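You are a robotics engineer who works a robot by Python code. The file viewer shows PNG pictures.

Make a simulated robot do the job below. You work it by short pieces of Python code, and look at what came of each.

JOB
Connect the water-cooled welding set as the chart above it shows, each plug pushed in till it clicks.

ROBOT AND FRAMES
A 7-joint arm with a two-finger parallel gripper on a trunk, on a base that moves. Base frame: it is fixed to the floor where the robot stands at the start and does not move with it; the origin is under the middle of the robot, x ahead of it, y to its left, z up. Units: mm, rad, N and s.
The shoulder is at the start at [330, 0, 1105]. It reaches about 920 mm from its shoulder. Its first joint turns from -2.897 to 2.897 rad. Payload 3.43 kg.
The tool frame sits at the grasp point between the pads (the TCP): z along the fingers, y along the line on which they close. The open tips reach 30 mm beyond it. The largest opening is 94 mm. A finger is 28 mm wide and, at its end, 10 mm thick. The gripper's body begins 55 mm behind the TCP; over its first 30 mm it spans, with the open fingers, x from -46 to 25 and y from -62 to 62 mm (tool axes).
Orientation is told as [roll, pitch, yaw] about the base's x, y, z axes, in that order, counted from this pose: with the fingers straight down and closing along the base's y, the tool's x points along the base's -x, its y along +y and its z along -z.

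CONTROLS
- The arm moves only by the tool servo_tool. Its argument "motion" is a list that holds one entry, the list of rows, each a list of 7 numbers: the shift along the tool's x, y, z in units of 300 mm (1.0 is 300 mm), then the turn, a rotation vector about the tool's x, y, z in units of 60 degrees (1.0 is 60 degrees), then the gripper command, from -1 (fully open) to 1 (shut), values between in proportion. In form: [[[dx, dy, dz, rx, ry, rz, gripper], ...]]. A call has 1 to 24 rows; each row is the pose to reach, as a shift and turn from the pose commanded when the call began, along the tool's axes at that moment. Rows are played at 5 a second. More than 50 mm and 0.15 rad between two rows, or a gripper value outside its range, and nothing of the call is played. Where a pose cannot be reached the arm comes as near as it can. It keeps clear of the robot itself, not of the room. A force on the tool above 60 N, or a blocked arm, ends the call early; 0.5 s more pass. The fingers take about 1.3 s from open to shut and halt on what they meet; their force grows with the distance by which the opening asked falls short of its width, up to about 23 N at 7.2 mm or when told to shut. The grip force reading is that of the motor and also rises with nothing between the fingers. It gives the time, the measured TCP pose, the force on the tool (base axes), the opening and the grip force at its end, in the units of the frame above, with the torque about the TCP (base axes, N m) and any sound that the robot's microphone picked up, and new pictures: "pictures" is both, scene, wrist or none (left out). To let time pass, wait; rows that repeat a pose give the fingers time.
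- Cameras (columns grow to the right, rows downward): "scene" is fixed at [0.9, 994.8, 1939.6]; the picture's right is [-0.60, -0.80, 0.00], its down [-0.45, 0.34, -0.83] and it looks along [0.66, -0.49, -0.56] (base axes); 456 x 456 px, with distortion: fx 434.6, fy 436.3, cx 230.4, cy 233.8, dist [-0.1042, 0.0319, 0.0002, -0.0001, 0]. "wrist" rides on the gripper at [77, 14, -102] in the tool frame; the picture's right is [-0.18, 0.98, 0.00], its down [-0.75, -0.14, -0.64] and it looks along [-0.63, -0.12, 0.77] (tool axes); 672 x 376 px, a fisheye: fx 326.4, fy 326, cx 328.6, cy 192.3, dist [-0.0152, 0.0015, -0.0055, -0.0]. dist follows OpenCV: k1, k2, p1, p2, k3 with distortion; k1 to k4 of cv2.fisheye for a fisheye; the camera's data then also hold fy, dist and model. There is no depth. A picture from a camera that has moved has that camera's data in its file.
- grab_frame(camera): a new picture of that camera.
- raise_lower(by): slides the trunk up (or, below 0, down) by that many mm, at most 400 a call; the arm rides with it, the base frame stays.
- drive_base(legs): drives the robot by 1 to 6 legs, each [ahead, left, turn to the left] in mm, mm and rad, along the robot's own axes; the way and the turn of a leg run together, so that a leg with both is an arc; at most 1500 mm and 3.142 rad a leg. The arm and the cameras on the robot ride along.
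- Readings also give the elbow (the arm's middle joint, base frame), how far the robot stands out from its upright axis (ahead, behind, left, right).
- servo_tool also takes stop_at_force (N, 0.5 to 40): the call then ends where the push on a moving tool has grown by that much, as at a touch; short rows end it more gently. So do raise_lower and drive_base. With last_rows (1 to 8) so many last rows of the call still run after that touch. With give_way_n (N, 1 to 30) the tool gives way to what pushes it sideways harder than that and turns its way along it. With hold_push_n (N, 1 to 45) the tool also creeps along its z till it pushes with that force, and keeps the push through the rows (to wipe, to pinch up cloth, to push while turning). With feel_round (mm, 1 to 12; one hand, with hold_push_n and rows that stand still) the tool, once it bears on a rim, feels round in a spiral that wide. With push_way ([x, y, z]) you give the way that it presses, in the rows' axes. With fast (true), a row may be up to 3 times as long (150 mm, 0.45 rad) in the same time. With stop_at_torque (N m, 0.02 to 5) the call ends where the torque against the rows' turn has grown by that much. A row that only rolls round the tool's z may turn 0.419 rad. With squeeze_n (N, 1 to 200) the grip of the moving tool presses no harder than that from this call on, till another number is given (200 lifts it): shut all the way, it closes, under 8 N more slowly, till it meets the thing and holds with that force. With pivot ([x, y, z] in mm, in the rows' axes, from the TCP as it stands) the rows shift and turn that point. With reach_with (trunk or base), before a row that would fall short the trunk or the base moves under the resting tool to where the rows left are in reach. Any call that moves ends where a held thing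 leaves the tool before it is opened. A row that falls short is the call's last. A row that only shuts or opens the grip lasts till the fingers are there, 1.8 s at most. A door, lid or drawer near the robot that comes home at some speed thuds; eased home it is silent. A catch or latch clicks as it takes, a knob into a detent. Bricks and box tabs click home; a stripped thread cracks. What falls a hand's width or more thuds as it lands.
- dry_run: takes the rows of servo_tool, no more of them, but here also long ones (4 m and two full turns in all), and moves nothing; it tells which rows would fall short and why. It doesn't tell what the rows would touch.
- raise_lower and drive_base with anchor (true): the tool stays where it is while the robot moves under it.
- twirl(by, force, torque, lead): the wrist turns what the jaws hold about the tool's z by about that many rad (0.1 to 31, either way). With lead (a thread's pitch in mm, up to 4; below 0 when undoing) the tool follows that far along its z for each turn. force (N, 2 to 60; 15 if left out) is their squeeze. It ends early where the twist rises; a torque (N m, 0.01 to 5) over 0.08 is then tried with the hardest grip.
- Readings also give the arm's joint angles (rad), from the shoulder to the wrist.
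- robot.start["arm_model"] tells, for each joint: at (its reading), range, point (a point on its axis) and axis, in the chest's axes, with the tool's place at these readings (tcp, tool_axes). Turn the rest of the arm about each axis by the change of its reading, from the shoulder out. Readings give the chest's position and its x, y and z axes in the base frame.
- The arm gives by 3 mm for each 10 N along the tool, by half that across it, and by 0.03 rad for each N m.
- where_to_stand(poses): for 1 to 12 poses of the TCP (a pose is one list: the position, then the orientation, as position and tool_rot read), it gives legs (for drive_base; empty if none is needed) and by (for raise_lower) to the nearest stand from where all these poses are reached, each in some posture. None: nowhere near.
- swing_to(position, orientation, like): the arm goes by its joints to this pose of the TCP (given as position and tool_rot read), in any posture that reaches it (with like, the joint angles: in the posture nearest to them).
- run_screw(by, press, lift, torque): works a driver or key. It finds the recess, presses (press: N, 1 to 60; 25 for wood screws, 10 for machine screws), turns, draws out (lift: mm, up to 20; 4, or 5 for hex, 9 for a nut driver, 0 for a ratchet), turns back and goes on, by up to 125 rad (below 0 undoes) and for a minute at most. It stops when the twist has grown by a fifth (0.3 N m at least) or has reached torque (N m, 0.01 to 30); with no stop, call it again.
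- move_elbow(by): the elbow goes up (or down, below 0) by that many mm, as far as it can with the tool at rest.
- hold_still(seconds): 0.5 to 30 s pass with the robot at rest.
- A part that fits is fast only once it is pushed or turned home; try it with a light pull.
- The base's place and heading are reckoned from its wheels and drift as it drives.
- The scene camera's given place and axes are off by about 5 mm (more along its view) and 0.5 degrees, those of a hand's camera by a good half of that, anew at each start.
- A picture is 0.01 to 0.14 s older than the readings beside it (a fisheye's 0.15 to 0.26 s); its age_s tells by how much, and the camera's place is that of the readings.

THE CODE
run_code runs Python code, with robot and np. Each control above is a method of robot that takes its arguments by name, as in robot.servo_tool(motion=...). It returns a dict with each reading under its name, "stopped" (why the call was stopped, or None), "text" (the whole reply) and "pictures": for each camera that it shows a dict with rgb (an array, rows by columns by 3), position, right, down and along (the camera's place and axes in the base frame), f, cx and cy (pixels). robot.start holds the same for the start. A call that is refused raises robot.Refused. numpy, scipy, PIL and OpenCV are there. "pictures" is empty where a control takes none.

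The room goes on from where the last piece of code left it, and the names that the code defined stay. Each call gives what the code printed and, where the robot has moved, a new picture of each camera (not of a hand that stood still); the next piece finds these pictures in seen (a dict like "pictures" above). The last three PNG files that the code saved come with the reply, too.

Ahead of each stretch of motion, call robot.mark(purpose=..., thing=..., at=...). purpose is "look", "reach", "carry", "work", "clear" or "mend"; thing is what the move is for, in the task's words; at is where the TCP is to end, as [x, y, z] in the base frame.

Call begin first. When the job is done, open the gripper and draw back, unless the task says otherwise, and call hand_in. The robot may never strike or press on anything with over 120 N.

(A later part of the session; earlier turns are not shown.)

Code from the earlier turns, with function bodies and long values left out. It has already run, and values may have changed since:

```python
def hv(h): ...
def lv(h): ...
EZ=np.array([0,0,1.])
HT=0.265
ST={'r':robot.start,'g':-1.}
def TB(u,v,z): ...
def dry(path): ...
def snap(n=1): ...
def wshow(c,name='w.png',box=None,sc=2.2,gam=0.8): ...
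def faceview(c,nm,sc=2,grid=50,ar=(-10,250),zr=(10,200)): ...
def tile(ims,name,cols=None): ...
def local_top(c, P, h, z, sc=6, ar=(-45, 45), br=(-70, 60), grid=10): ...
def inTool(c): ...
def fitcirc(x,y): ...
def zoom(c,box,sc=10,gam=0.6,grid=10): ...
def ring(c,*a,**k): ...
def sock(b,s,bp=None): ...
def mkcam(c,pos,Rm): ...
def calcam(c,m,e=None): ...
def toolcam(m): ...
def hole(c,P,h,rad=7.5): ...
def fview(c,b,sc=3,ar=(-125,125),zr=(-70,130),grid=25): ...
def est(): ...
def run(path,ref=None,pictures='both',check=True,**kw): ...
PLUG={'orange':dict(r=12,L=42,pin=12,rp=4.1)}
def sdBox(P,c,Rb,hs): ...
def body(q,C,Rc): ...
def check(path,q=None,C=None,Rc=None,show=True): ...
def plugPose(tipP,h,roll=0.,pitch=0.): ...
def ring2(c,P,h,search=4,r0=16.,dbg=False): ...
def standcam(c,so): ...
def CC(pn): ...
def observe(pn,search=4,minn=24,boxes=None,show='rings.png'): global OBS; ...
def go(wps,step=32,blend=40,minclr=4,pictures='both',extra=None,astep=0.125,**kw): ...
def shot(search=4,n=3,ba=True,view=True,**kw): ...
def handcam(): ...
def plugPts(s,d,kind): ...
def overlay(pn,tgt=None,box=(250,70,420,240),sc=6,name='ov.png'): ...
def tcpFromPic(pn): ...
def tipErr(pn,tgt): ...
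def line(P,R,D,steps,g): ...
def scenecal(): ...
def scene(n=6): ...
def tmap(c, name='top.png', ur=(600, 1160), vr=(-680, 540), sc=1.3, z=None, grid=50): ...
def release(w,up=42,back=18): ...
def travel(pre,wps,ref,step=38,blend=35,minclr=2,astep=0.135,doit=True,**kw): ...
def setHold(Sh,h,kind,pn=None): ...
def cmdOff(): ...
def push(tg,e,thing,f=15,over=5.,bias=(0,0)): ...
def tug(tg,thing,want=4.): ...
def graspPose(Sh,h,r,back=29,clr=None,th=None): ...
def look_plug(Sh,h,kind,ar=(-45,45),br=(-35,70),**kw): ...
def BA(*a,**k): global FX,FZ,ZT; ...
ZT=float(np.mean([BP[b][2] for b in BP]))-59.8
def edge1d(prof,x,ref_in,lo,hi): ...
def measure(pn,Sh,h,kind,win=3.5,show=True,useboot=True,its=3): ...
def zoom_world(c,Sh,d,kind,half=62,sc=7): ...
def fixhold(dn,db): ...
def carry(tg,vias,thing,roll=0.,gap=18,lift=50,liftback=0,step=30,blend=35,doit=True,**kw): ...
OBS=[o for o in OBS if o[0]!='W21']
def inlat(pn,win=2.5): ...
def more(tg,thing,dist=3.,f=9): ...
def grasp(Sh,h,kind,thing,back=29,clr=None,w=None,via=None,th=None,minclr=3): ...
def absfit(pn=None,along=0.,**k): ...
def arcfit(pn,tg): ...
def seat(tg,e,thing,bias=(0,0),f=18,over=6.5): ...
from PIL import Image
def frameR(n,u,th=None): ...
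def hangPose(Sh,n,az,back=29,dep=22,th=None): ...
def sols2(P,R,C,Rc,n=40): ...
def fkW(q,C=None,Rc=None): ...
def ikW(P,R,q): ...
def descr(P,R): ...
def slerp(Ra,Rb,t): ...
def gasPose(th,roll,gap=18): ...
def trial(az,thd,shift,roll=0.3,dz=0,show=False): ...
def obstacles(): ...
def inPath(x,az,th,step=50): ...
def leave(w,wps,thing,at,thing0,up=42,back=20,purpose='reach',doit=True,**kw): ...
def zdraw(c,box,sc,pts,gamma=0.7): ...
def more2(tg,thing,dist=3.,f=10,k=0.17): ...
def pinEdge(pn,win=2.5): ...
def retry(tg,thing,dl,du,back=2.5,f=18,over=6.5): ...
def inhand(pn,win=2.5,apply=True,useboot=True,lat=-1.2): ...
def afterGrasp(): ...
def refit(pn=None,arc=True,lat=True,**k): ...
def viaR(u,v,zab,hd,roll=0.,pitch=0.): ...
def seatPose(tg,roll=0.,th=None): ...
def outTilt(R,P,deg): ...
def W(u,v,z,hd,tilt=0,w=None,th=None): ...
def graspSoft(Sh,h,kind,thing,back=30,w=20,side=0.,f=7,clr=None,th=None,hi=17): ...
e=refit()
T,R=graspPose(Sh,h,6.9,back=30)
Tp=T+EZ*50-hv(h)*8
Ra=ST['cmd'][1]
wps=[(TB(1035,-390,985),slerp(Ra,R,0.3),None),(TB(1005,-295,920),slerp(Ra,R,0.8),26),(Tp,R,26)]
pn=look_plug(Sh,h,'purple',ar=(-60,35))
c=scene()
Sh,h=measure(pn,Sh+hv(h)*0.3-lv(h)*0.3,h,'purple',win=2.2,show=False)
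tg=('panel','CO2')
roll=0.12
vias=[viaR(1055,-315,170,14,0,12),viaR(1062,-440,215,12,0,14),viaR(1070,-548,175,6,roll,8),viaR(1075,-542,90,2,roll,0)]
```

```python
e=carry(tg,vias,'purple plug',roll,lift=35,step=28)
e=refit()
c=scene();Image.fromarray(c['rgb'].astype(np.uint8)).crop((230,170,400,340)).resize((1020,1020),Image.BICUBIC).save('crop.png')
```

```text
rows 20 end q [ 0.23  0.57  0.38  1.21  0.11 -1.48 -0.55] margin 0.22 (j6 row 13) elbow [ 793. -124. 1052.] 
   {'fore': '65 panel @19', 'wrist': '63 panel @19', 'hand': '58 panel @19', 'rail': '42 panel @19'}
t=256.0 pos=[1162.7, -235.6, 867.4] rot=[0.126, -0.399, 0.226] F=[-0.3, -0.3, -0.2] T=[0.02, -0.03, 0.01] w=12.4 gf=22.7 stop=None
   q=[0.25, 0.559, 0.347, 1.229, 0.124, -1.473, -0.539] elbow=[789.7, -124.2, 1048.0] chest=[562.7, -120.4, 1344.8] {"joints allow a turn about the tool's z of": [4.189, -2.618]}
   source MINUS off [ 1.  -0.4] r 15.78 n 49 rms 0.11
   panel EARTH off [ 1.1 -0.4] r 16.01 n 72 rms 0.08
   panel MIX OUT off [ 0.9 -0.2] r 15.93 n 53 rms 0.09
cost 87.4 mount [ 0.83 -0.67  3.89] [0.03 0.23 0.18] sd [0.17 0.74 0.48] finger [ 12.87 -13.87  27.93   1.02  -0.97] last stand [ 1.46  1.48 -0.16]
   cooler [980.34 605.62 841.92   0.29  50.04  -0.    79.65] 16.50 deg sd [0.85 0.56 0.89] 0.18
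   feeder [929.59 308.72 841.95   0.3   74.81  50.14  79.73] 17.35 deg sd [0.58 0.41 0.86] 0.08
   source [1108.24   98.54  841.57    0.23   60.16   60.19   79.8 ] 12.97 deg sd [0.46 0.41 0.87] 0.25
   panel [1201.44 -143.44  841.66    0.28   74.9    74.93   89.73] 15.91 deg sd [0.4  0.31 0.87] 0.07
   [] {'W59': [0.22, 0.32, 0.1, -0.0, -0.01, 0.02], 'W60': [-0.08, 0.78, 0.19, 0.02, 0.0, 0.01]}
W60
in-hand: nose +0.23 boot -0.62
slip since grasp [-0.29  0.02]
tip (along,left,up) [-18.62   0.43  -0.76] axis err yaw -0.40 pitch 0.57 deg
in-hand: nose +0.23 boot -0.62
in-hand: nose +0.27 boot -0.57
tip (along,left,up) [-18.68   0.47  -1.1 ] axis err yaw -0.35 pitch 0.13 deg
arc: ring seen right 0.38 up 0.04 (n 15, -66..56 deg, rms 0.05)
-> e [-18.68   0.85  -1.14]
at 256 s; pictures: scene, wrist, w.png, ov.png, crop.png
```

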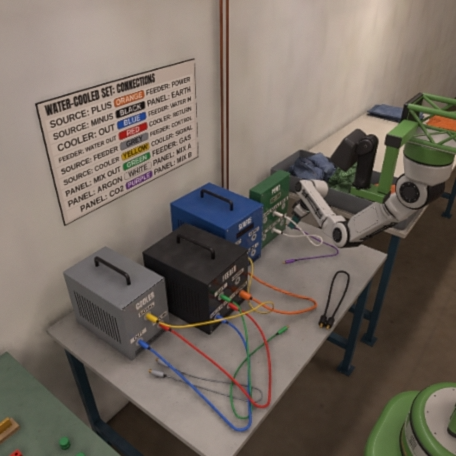

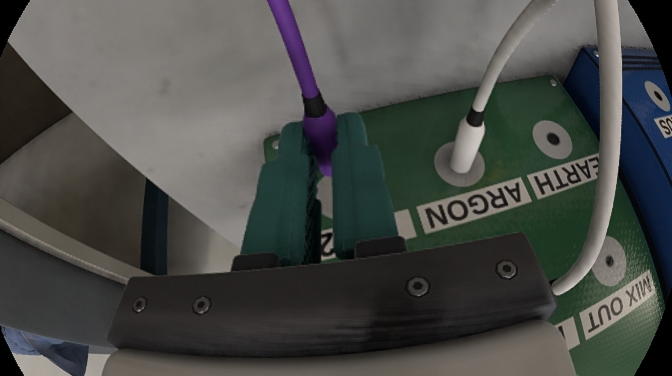

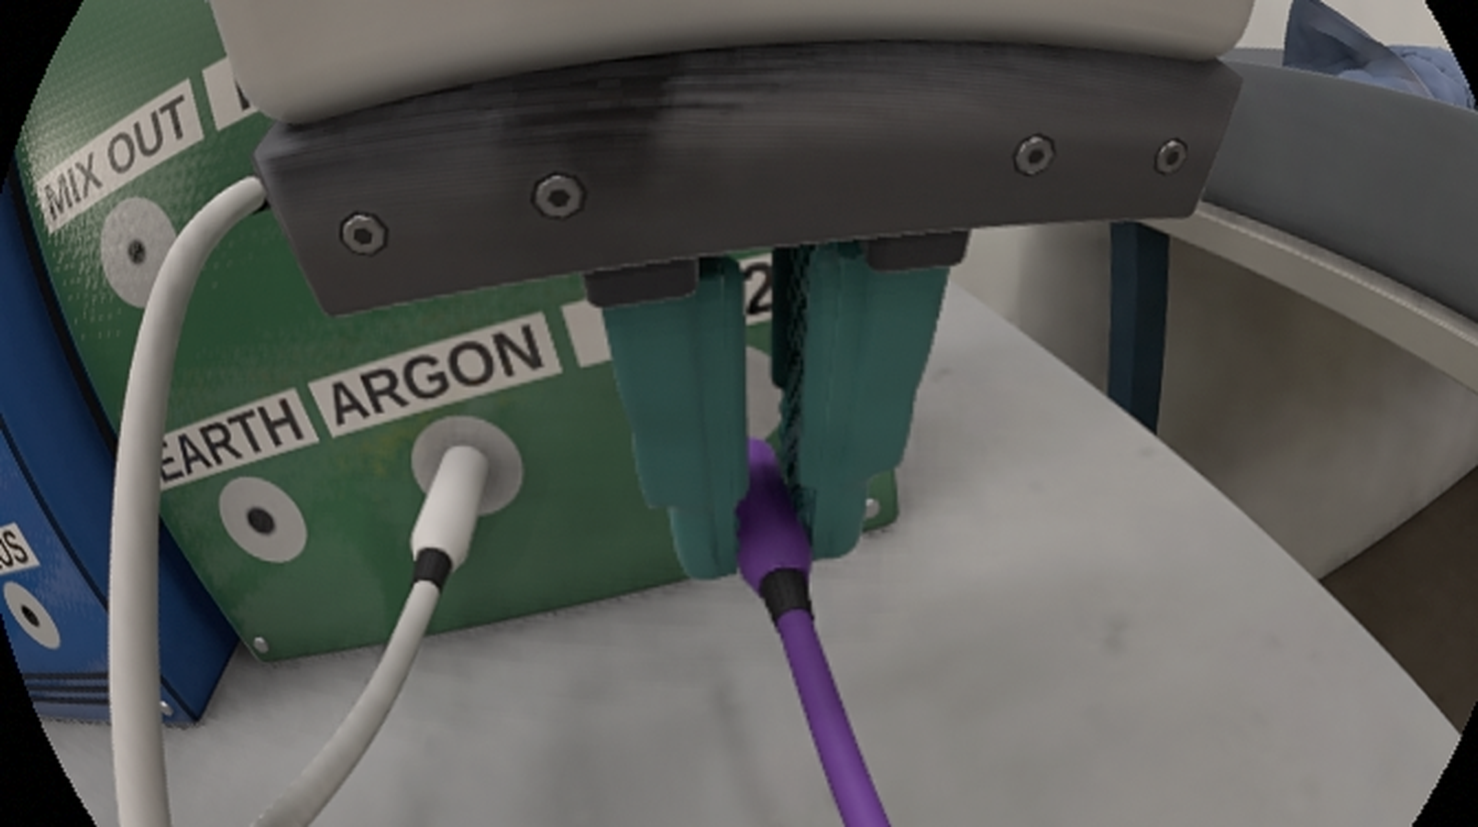

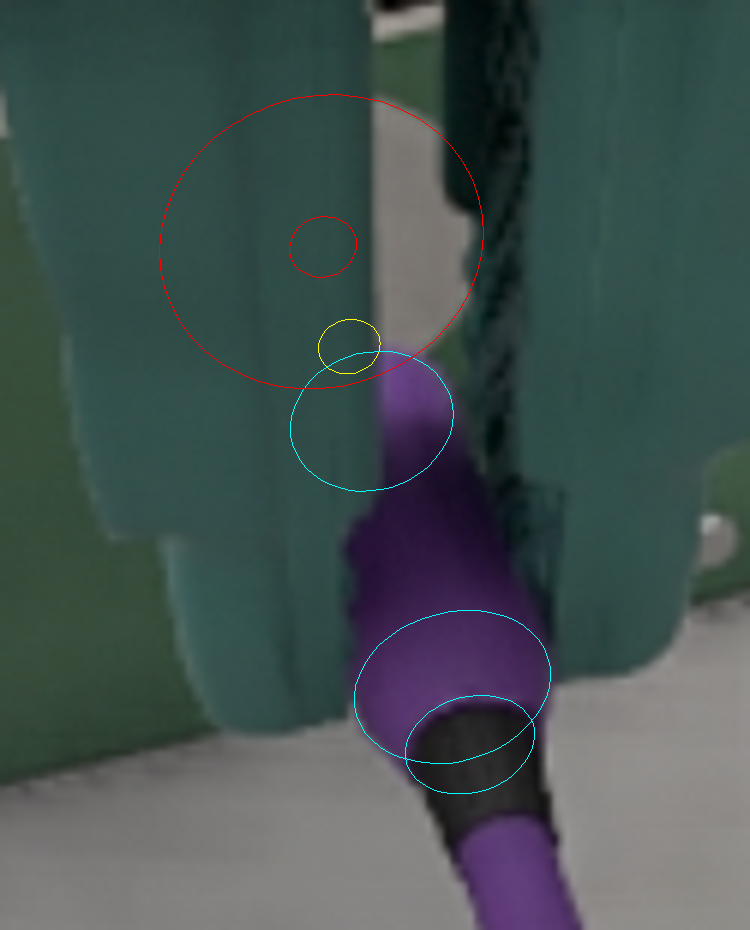

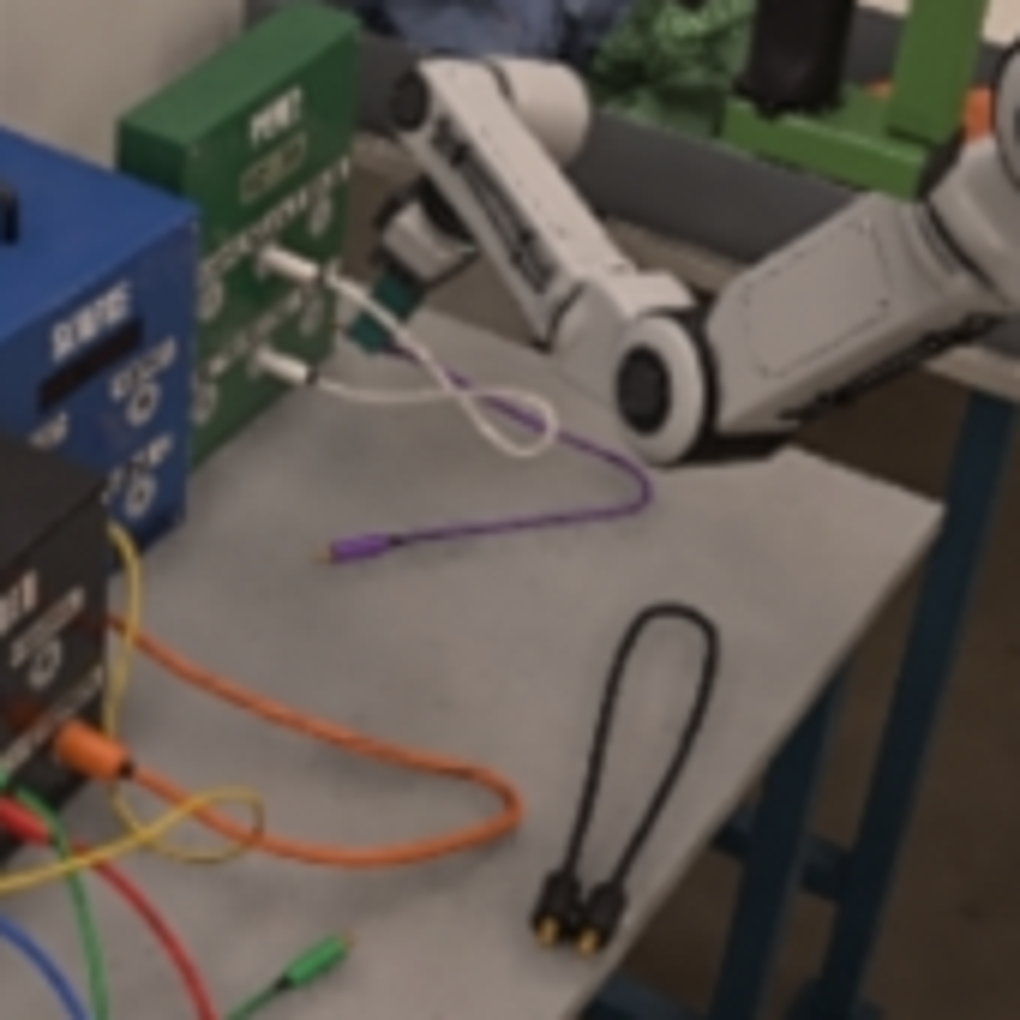

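```python
F=seat(tg,e,'purple plug')
c=scene();tmap(c,'top.png',ur=(620,1160),vr=(-680,-50),sc=1.8)
```

```text
t=259.0 pos=[1195.4, -227.2, 867.2] rot=[0.127, -0.383, 0.228] F=[-14.8, -3.3, -0.2] T=[-0.09, 0.34, 0.1] w=12.4 gf=22.6 stop=None
   q=[0.272, 0.667, 0.311, 1.038, 0.101, -1.403, -0.52] elbow=[818.4, -130.6, 1076.0] chest=[562.4, -120.5, 1344.8] {"joints allow a turn about the tool's z of": [4.014, -2.793], 'heard': 'snap'}
depth 14.6 of 12.0; force along -15.1 left 0.9 up -0.2; heard snap
t=259.7 pos=[1195.0, -227.0, 867.0] rot=[0.122, -0.397, 0.224] F=[3.4, -1.7, -5.4] T=[-0.06, 0.13, -0.08] w=12.4 gf=22.5 stop=None
   q=[0.269, 0.651, 0.314, 1.065, 0.106, -1.4, -0.52] elbow=[813.2, -129.7, 1072.9] chest=[561.5, -121.1, 1344.8] {"joints allow a turn about the tool's z of": [4.014, -2.793]}
pull: force along socket 2.8 N, moved -0.3 of 6.7 None
at 260 s; pictures: scene, wrist, top.png
```

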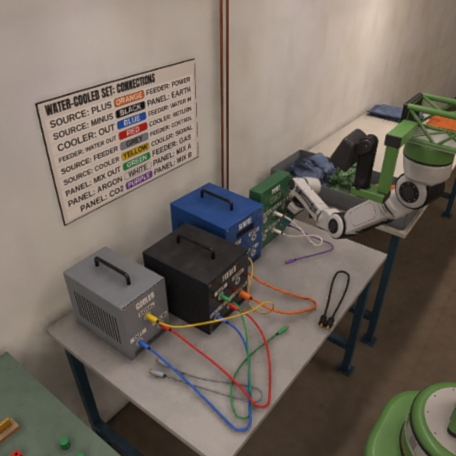

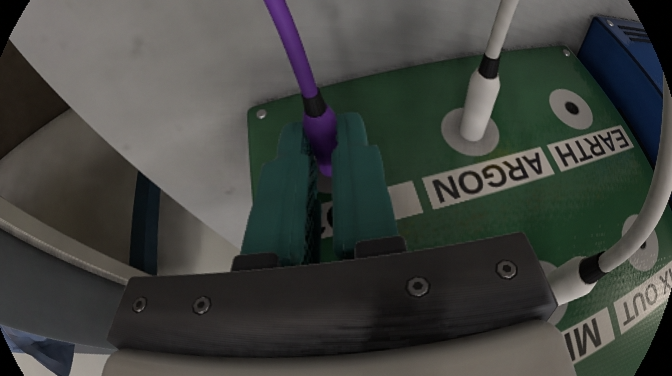

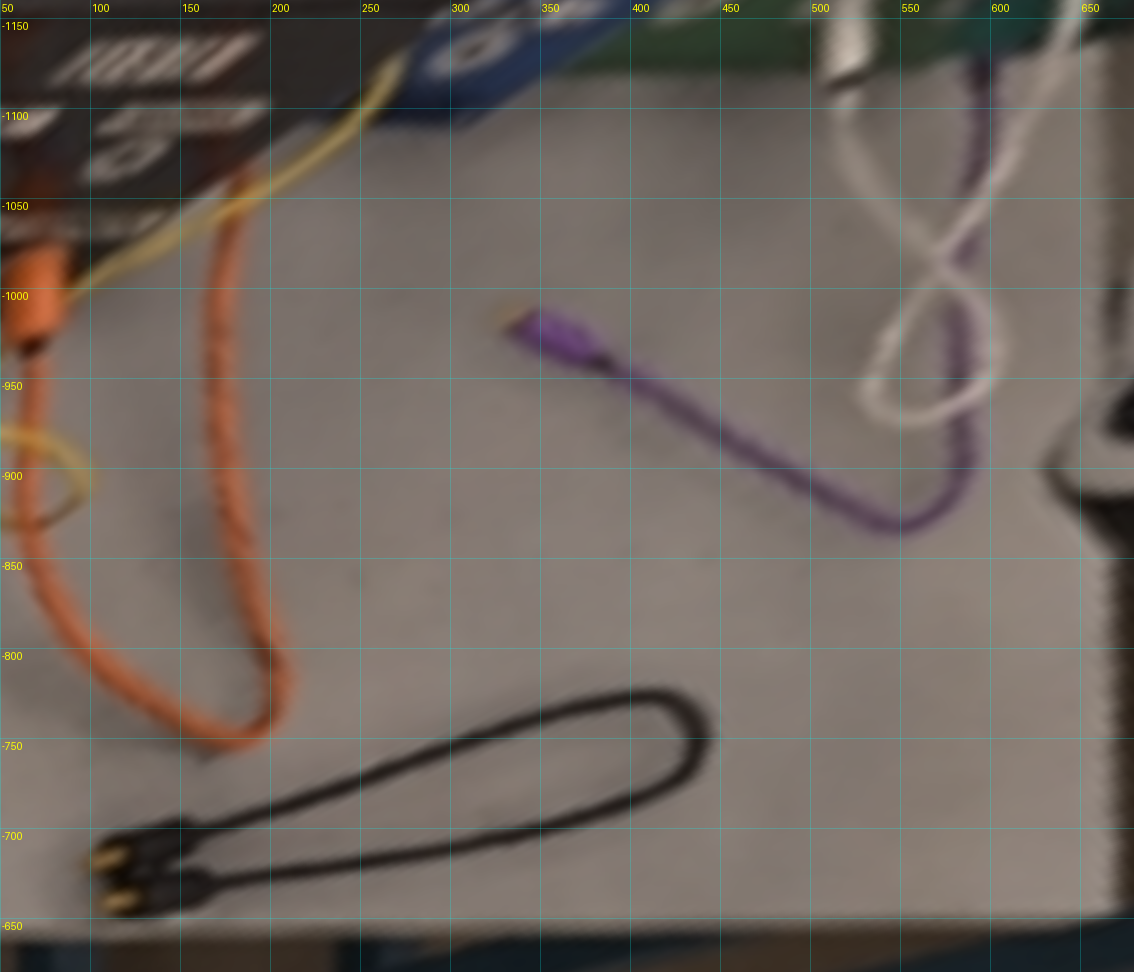

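```python
Sh=TB(982,-339,ZT+6.9);h=HT+np.radians(63)
T,R=graspPose(Sh,h,6.9,back=30);Tp=T+EZ*50-hv(h)*8
Ra=ST['cmd'][1]
wps=[(TB(1040,-535,975),slerp(Ra,R,0.1),None),(TB(1000,-440,985),outTilt(slerp(Ra,R,0.55),TB(1000,-440,985),6),None),(TB(968,-368,925),R,26),(Tp,R,26)]
r=leave(23,wps,'purple plug (second end)',T,'purple plug',up=36,back=18)
pn=look_plug(Sh,h,'purple')
```

```text
rows 14 end q [ 0.13  0.25  0.19  1.7   0.35 -1.85 -1.28] margin 0.01 (j6 row 10) elbow [ 687. -109.  994.] 
   {'fore': '36 panel @0', 'wrist': '34 panel @0', 'hand': '27 panel @0', 'rail': '11 panel @0'}
t=262.1 pos=[1169.3, -238.8, 919.8] rot=[0.126, -0.403, 0.248] F=[0.3, 0.2, -0.8] T=[0.02, 0.01, 0.0] w=23.6 gf=0.0 stop=None
   q=[0.257, 0.604, 0.34, 1.316, 0.122, -1.606, -0.539] elbow=[801.2, -128.4, 1057.7] chest=[561.1, -121.0, 1344.9] {"joints allow a turn about the tool's z of": [4.189, -2.793]}
t=265.1 pos=[1030.2, -106.8, 862.2] rot=[-0.012, -0.384, 1.367] F=[0.4, -0.7, -0.1] T=[-0.02, -0.01, -0.03] w=26.4 gf=0.0 stop=None
   q=[0.148, 0.237, 0.161, 1.7, 0.353, -1.834, -1.279] elbow=[686.5, -109.3, 993.4] chest=[561.4, -120.4, 1345.2] {"joints allow a turn about the tool's z of": [5.411, -1.745]}
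   panel EARTH off [-0.  -0.1] r 16.04 n 72 rms 0.08
cost 87.4 mount [ 0.83 -0.66  3.89] [0.03 0.23 0.18] sd [0.17 0.74 0.48] finger [ 12.87 -13.86  27.92   1.02  -0.97] last stand [ 1.44  1.48 -0.16]
   cooler [980.32 605.63 841.92   0.29  50.04  -0.    79.65] 16.50 deg sd [0.83 0.55 0.89] 0.18
   feeder [929.57 308.72 841.95   0.3   74.81  50.14  79.74] 17.35 deg sd [0.56 0.4  0.86] 0.08
   source [1108.23   98.54  841.57    0.23   60.16   60.19   79.8 ] 12.96 deg sd [0.44 0.41 0.87] 0.25
   panel [1201.43 -143.44  841.66    0.28   74.9    74.93   89.73] 15.91 deg sd [0.37 0.3  0.87] 0.07
   [] {'W60': [-0.09, 0.78, 0.18, 0.02, 0.0, 0.01], 'W61': [0.04, -0.0, 0.09, 0.0, -0.0, -0.0]}
W61
cam right -16.0 back 143.2 up 135.9
at 265 s; pictures: scene, wrist, w.png, rings.png, pl.png
```

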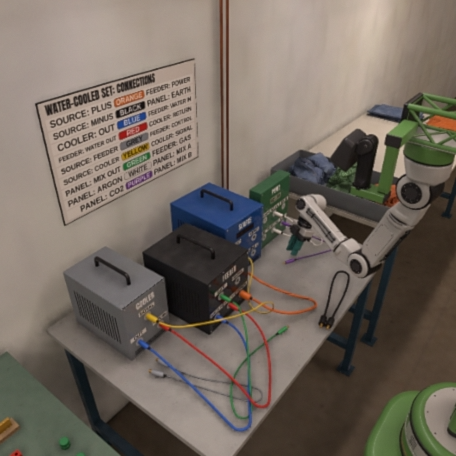

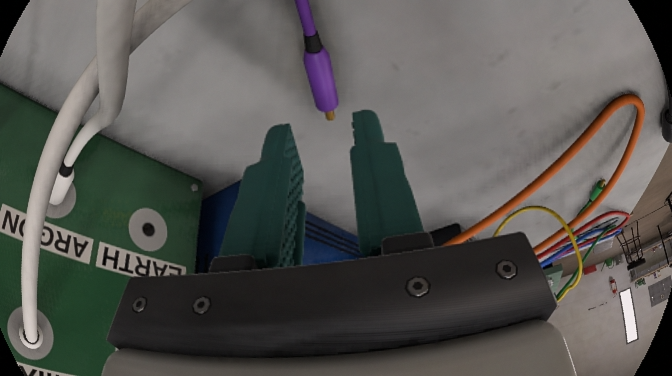

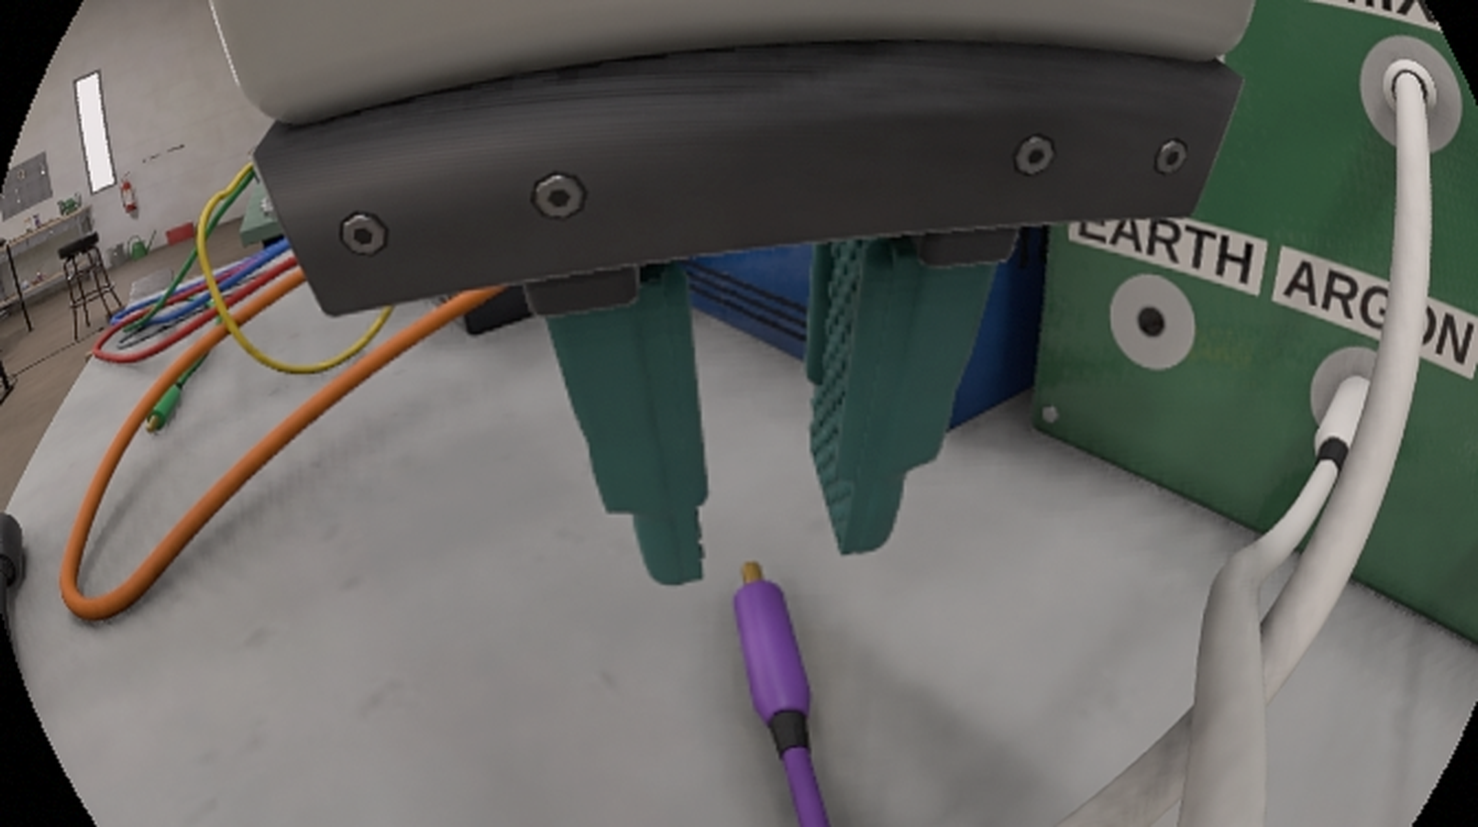

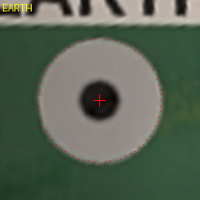

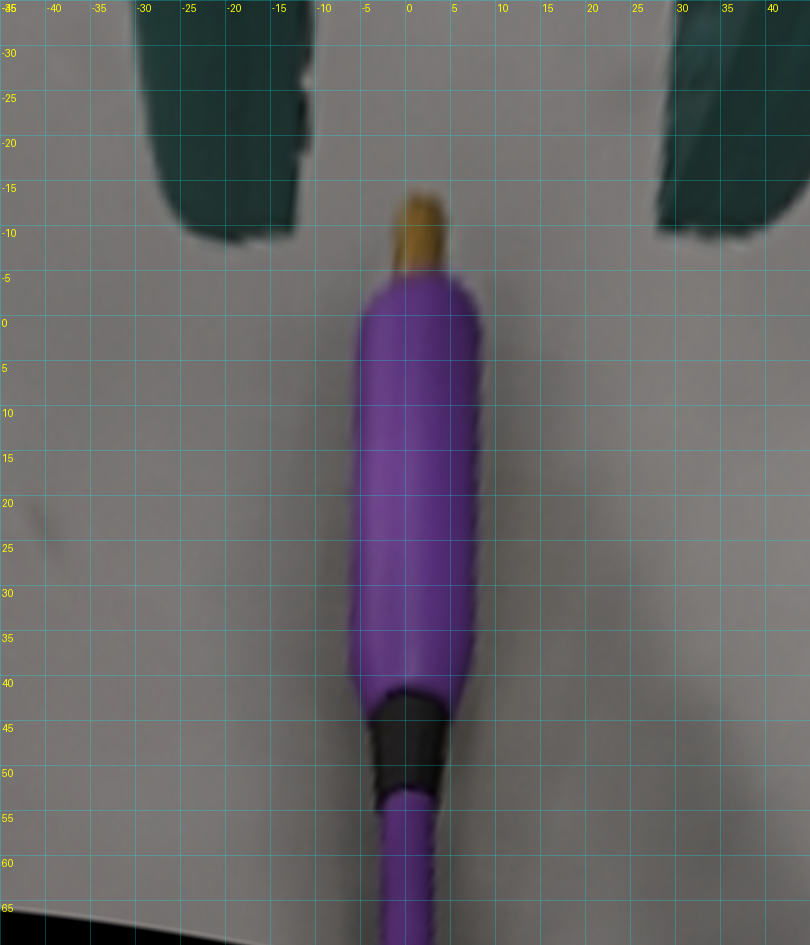

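```python
Sh,h=measure(pn,Sh-hv(h)*2.3-lv(h)*1.6,h-np.radians(1.8),'purple',win=2.2,show=False)
r=grasp(Sh,h,'purple','purple plug (second end)',back=30,w=24)
tg=('panel','MIX B');roll=0.1
vias=[viaR(945,-360,125,45,-0.1,16),viaR(955,-455,235,25,0,30),viaR(1035,-540,205,4,roll,12)]
carry(tg,vias,'purple plug (second end)',roll,lift=30,doit=False)
```

```text
width 13.65 nose -0.4 boot 0.4 pin 0.0; at u,v [ 982.44 -341.53] heading 62.0
true-cmd [ 0.34  1.28 -2.33]
rows 5 end q [ 0.15  0.23  0.16  1.57  0.34 -1.71 -1.3 ] margin 0.18 (j6 row 0) elbow [ 681. -110.  992.] 
   {}
t=267.1 pos=[1033.5, -101.4, 813.4] rot=[-0.012, -0.386, 1.343] F=[-0.4, 0.7, -0.9] T=[0.0, 0.05, -0.01] w=12.8 gf=23.1 stop=None
   q=[0.145, 0.223, 0.154, 1.573, 0.342, -1.689, -1.299] elbow=[682.0, -109.3, 993.9] chest=[561.4, -120.4, 1345.2] {"joints allow a turn about the tool's z of": [5.411, -1.745]}
W62
in-hand [-17.5    2.46  35.03] [-0.93  0.    0.38]
in-hand: nose +1.21 boot +0.72
in-hand: nose +0.49 boot -0.26
shoulder 30.1 ahead of TCP; fingertips 24.3
rows 17 end q [ 0.3   0.67  0.21  1.28  0.13 -1.64 -0.44] margin 0.18 (j6 row 10) elbow [ 821. -134. 1078.] 
   {'hand': '26 panel @16', 'rail': '10 panel @16'}
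every row is in reach
at 267 s; pictures: scene, wrist, ov.png
```

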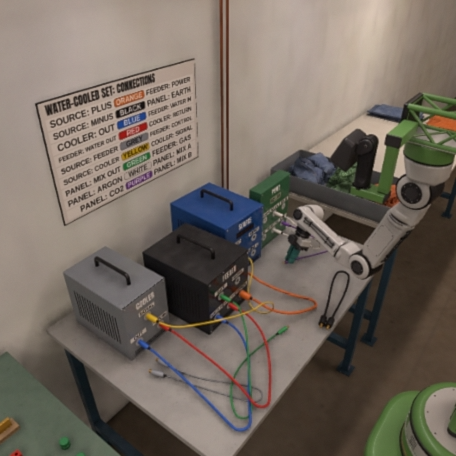

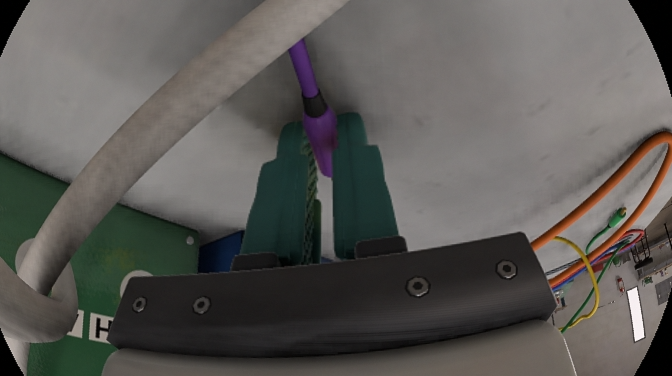

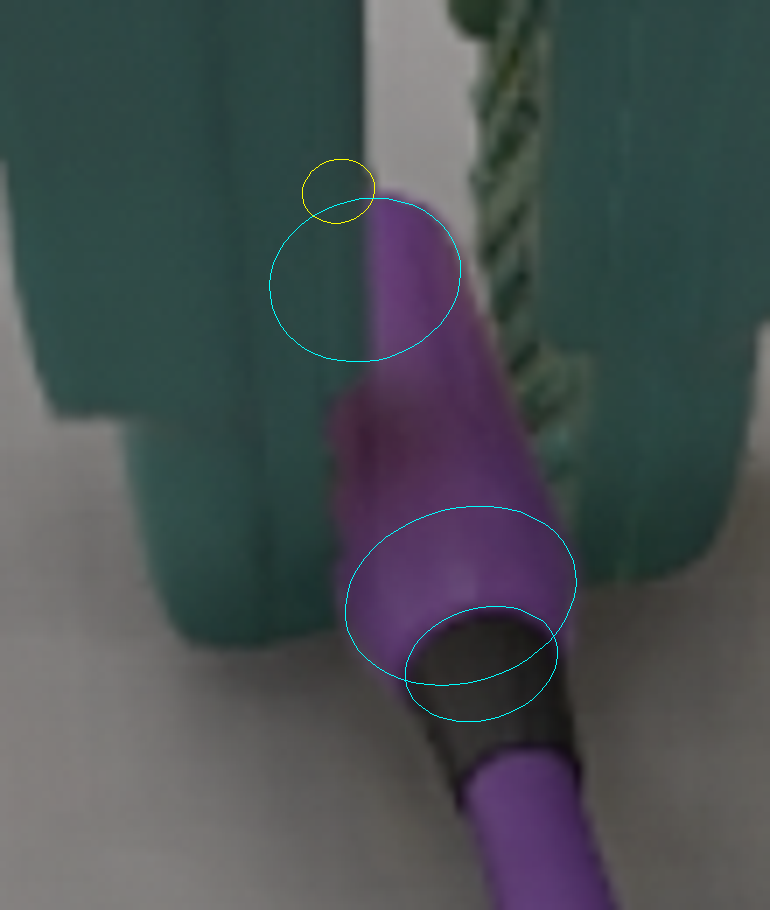

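```python
e=carry(tg,vias,'purple plug (second end)',roll,lift=30,step=28)
e=refit()
c=scene();Image.fromarray(c['rgb'].astype(np.uint8)).crop((230,170,400,340)).resize((1020,1020),Image.BICUBIC).save('crop.png')
```

```text
rows 17 end q [ 0.3   0.6   0.23  1.42  0.14 -1.7  -0.45] margin 0.18 (j6 row 11) elbow [ 800. -133. 1059.] 
   {'hand': '56 panel @16', 'rail': '40 panel @16'}
t=270.9 pos=[1163.7, -233.9, 957.5] rot=[0.105, -0.394, 0.23] F=[-0.1, 0.2, -0.3] T=[-0.01, -0.01, 0.01] w=12.8 gf=23.0 stop=None
   q=[0.304, 0.581, 0.215, 1.443, 0.148, -1.702, -0.429] elbow=[794.4, -135.1, 1052.4] chest=[561.4, -120.4, 1345.2] {"joints allow a turn about the tool's z of": [4.189, -2.793]}
   source MINUS off [2.2 0.4] r 15.77 n 67 rms 0.14
   source FEEDER off [1.3 0.1] r 15.94 n 63 rms 0.08
   panel EARTH off [2.9 0.4] r 16.57 n 59 rms 0.22
   panel MIX OUT off [1.4 0.5] r 15.91 n 65 rms 0.07
cost 107.6 mount [ 0.82 -0.8   3.96] [0.05 0.23 0.18] sd [0.17 0.73 0.48] finger [ 12.96 -13.79  28.11   1.03  -0.96] last stand [ 1.47  1.36 -0.16]
   cooler [980.37 605.54 841.71   0.29  50.04   0.    79.66] 16.49 deg sd [0.82 0.55 0.89] 0.18
   feeder [929.6  308.63 841.78   0.3   74.81  50.13  79.74] 17.34 deg sd [0.55 0.4  0.86] 0.08
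   source [1108.24   98.43  841.36    0.23   60.18   60.17   79.82] 12.97 deg sd [0.43 0.41 0.86] 0.25
   panel [1201.54 -143.66  841.41    0.28   74.92   75.05   89.8 ] 15.92 deg sd [0.35 0.3  0.87] 0.07
   [('W63', 'EARTH', [0.9, -0.1])] {'W61': [0.13, -0.14, 0.06, -0.0, -0.0, -0.01], 'W63': [-0.01, 1.58, -0.6, 0.08, 0.09, 0.01]}
W63
in-hand: nose +0.29 boot -0.32
slip since grasp [-0.2  -0.06]
tip (along,left,up) [-19.24   2.99   0.14] axis err yaw -0.50 pitch 0.52 deg
in-hand: nose +0.29 boot -0.32
in-hand: nose +0.32 boot -0.26
tip (along,left,up) [-19.3    3.01  -0.08] axis err yaw -0.48 pitch 0.29 deg
arc: ring seen right -0.80 up 0.36 (n 17, -68..64 deg, rms 0.07)
-> e [-19.3    2.21  -0.44]
at 271 s; pictures: scene, wrist, w.png, ov.png, crop.png
```

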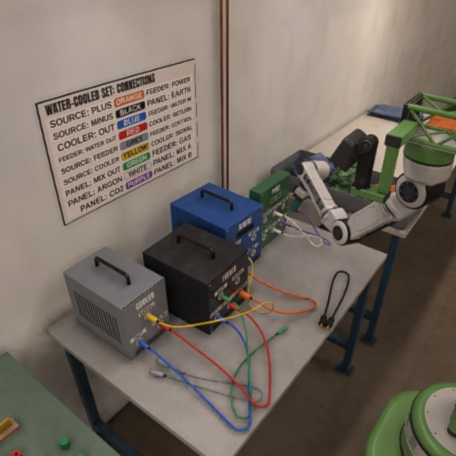

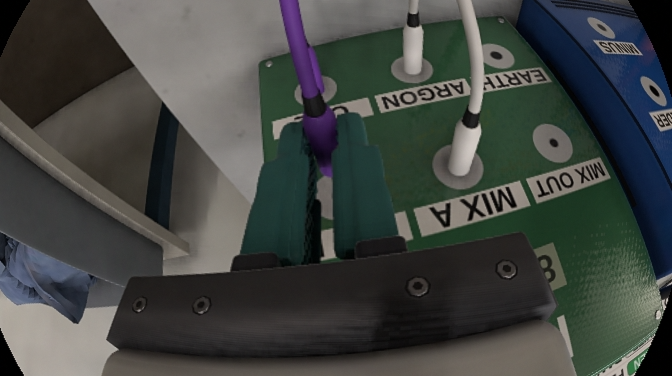

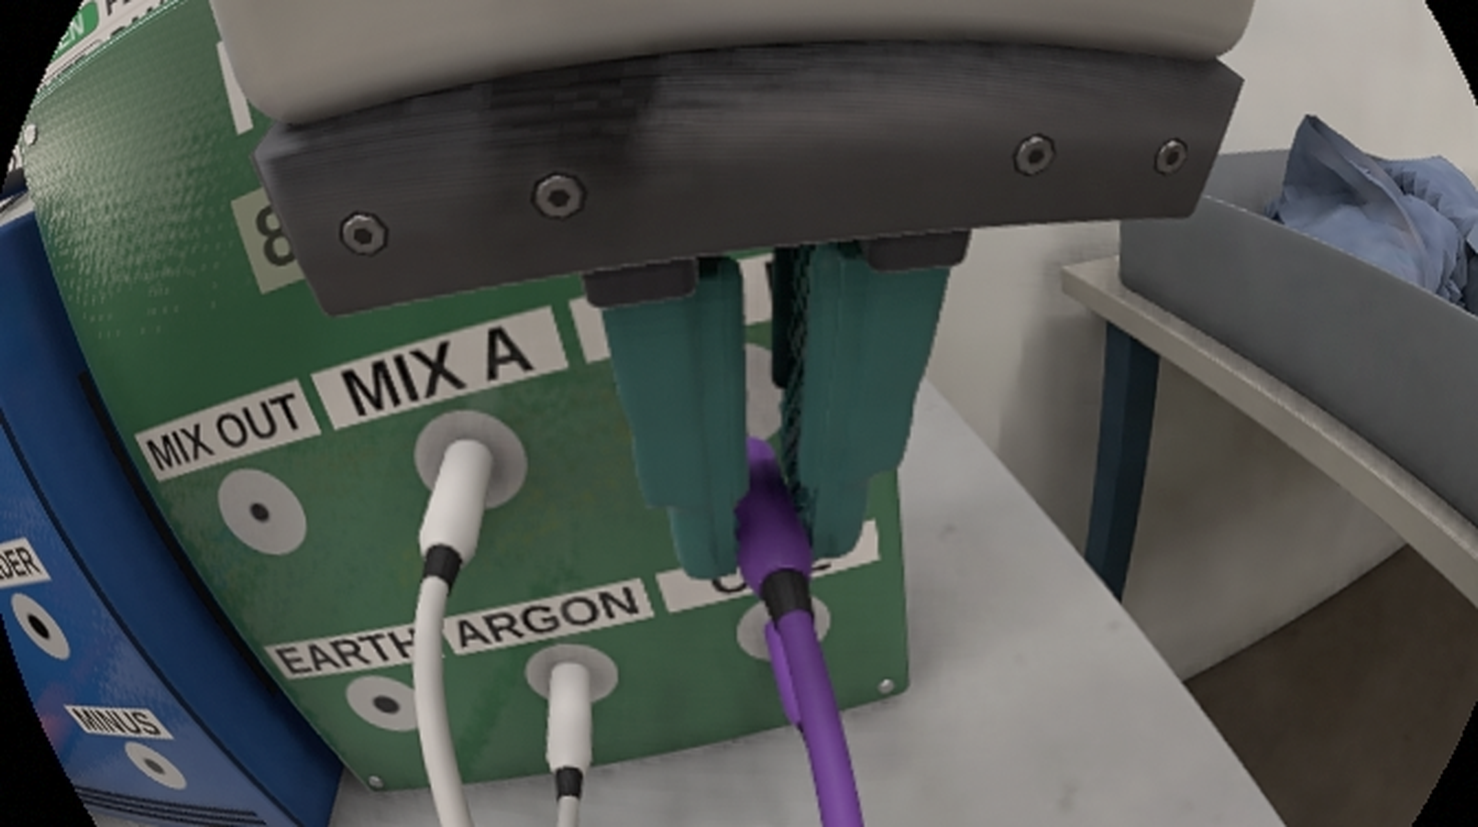

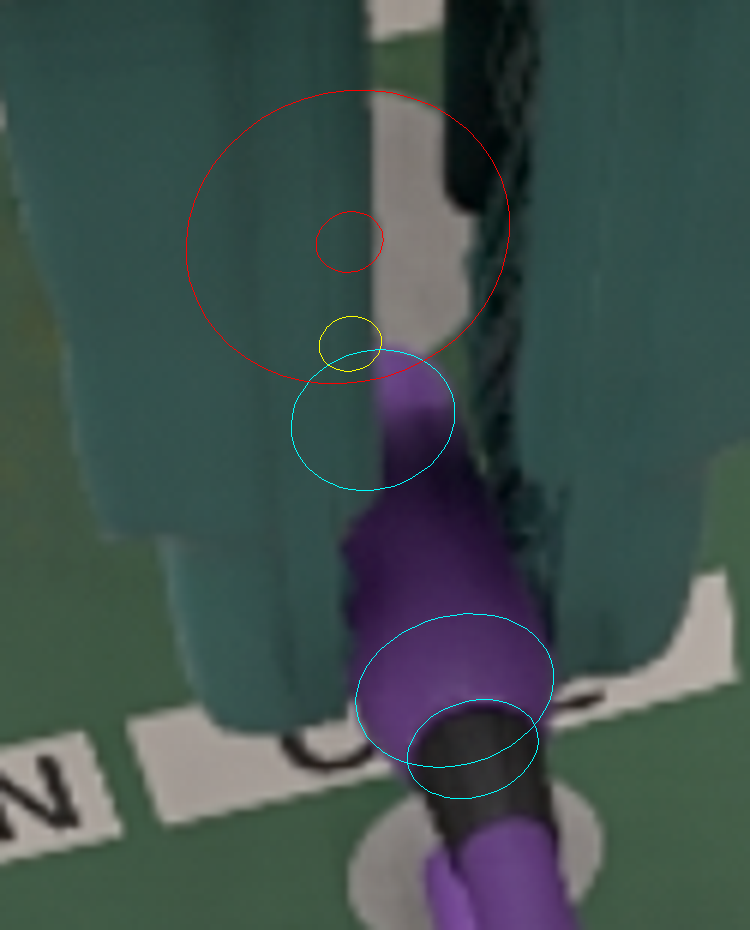

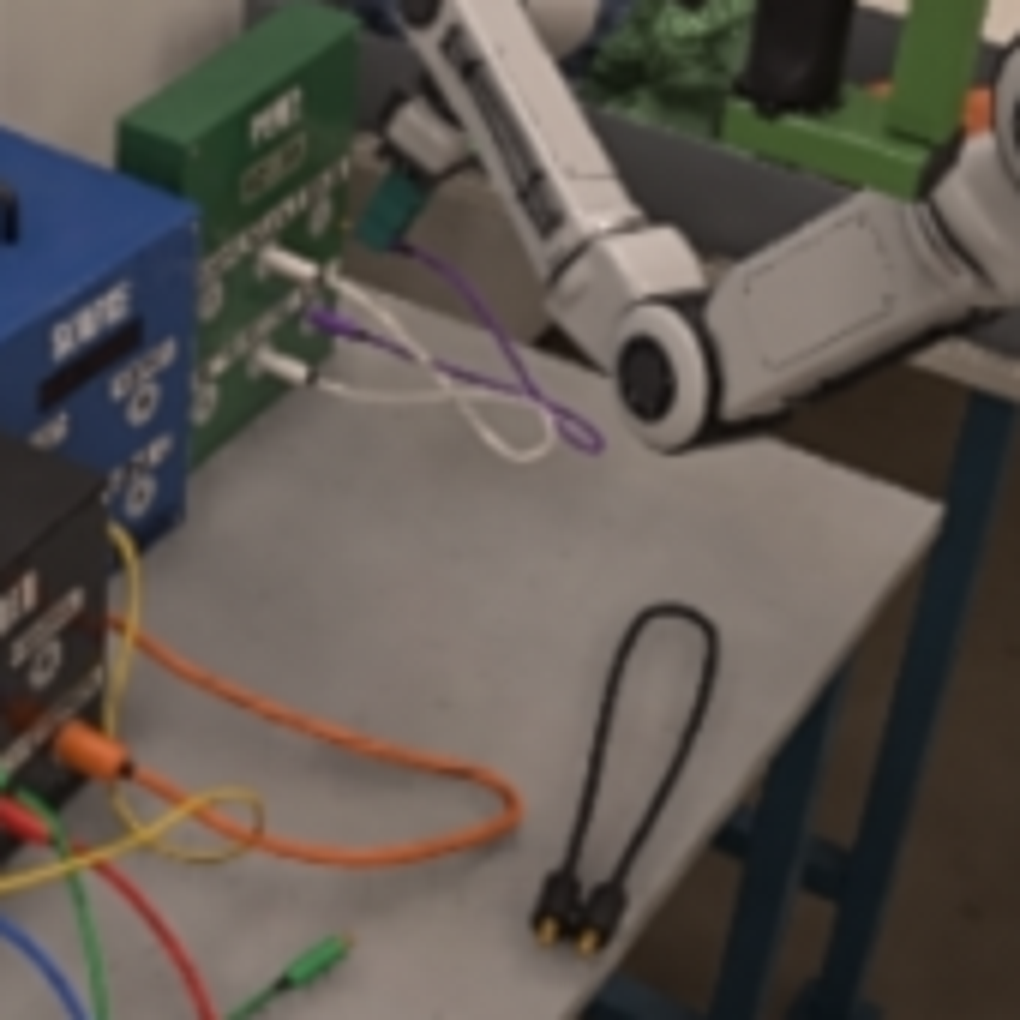

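```python
print([o[:3] for o in OBS if o[0]=='W63'])
OBS[:]=[o for o in OBS if not (o[0]=='W63' and 'EARTH' in [x for x in o[:3] if isinstance(x,str)])]
BA();e=refit()
assert abs(e[1])<4 and abs(e[2])<3
F=seat(tg,e,'purple plug')
```

```text
[('W63', 'source', 'MINUS'), ('W63', 'source', 'FEEDER'), ('W63', 'panel', 'EARTH'), ('W63', 'panel', 'MIX OUT')]
cost 92.3 mount [ 0.82 -0.77  3.92] [0.04 0.23 0.18] sd [0.17 0.73 0.48] finger [ 12.94 -13.81  28.04   1.03  -0.96] last stand [ 1.41  1.36 -0.14]
   cooler [980.19 605.55 841.78   0.29  50.04   0.    79.66] 16.51 deg sd [0.82 0.55 0.88] 0.18
   feeder [929.52 308.62 841.83   0.3   74.82  50.14  79.74] 17.36 deg sd [0.55 0.4  0.86] 0.08
   source [1108.27   98.46  841.42    0.23   60.19   60.19   79.83] 12.97 deg sd [0.42 0.4  0.86] 0.25
   panel [1201.56 -143.58  841.52    0.28   74.93   74.97   89.78] 15.93 deg sd [0.35 0.29 0.86] 0.07
   [] {'W61': [0.11, -0.09, 0.1, 0.0, -0.0, -0.0], 'W63': [-0.34, 0.84, -0.38, 0.08, 0.05, -0.01]}
in-hand: nose +0.47 boot -0.28
in-hand: nose +0.48 boot -0.27
tip (along,left,up) [-19.83   2.16   0.22] axis err yaw -0.51 pitch 0.33 deg
arc: ring seen right 0.13 up 0.41 (n 17, -68..64 deg, rms 0.06)
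-> e [-19.83   2.29  -0.19]
t=274.4 pos=[1195.1, -227.3, 956.8] rot=[0.11, -0.389, 0.235] F=[-3.6, 1.6, 0.8] T=[0.06, 0.11, 0.06] w=12.8 gf=23.2 stop=stopped in row 13: the force on the tool changed by as much as was asked; the commanded pose now lies on the row's line, as far along as the tool got
   q=[0.316, 0.67, 0.188, 1.285, 0.147, -1.639, -0.428] elbow=[821.7, -135.7, 1078.5] chest=[561.5, -120.3, 1345.3] {"joints allow a turn about the tool's z of": [4.014, -2.967], 'heard': 'snap', 'stopped in row 13': "the force on the tool changed by as much as was asked; the commanded pose now lies on the row's line, as far along as the tool got"}
depth 12.7 of 12.0; force along -3.0 left 2.5 up 0.8; heard snap
t=274.9 pos=[1195.0, -227.3, 956.7] rot=[0.111, -0.391, 0.236] F=[3.1, 2.1, -1.5] T=[0.05, 0.03, 0.05] w=12.8 gf=23.0 stop=None
   q=[0.314, 0.667, 0.188, 1.288, 0.147, -1.637, -0.428] elbow=[820.2, -137.1, 1079.2] chest=[561.7, -120.2, 1345.1] {"joints allow a turn about the tool's z of": [4.014, -2.967]}
pull: force along socket 3.6 N, moved -0.1 of 2.5 None
at 275 s; pictures: scene, wrist
```

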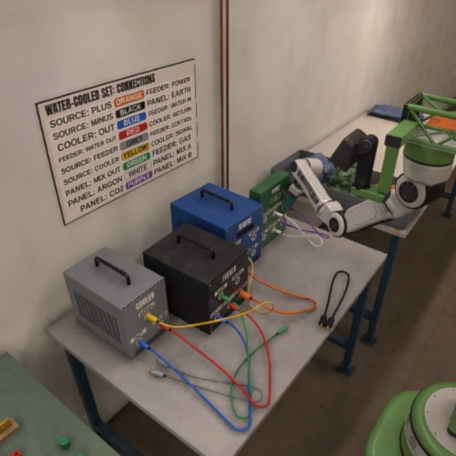

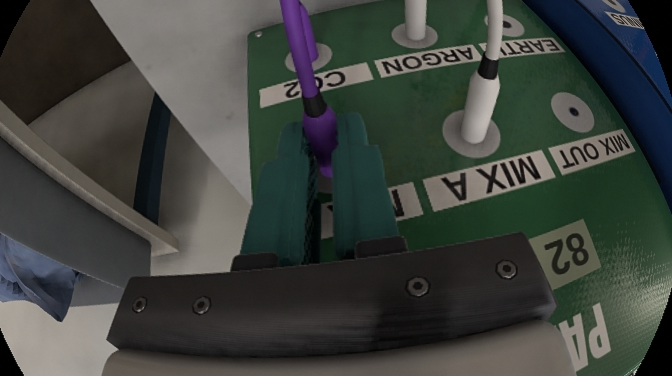

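```python
c=scene();tmap(c,'top.png',ur=(620,760),vr=(-260,-60),sc=5,z=ZT+12.3,grid=20)
PLUG['black']=dict(PLUG['orange'])
Sh=TB(683,-112,ZT+12.5);h=HT+np.radians(104)
T,R=graspPose(Sh,h,12.5,back=30);Tp=T+EZ*50-hv(h)*8
Ra=ST['cmd'][1]
wps=[W(990,-490,1000,15,10),W(880,-340,965,55,14),W(740,-200,900,95,6,w=38),(Tp,R,38)]
p=leave(23,wps,'black plug',T,'purple plug',up=36,back=18,doit=False)
```

```text
rows 19 end q [-0.15 -0.45 -0.22  2.39  0.3  -1.88 -1.35] margin 0.09 (j6 row 14) elbow [ 440. -168.  996.] 
   {'hand': '27 panel @0', 'rail': '12 panel @0'}
every row is in reach
at 275 s; pictures: scene, wrist, top.png
```

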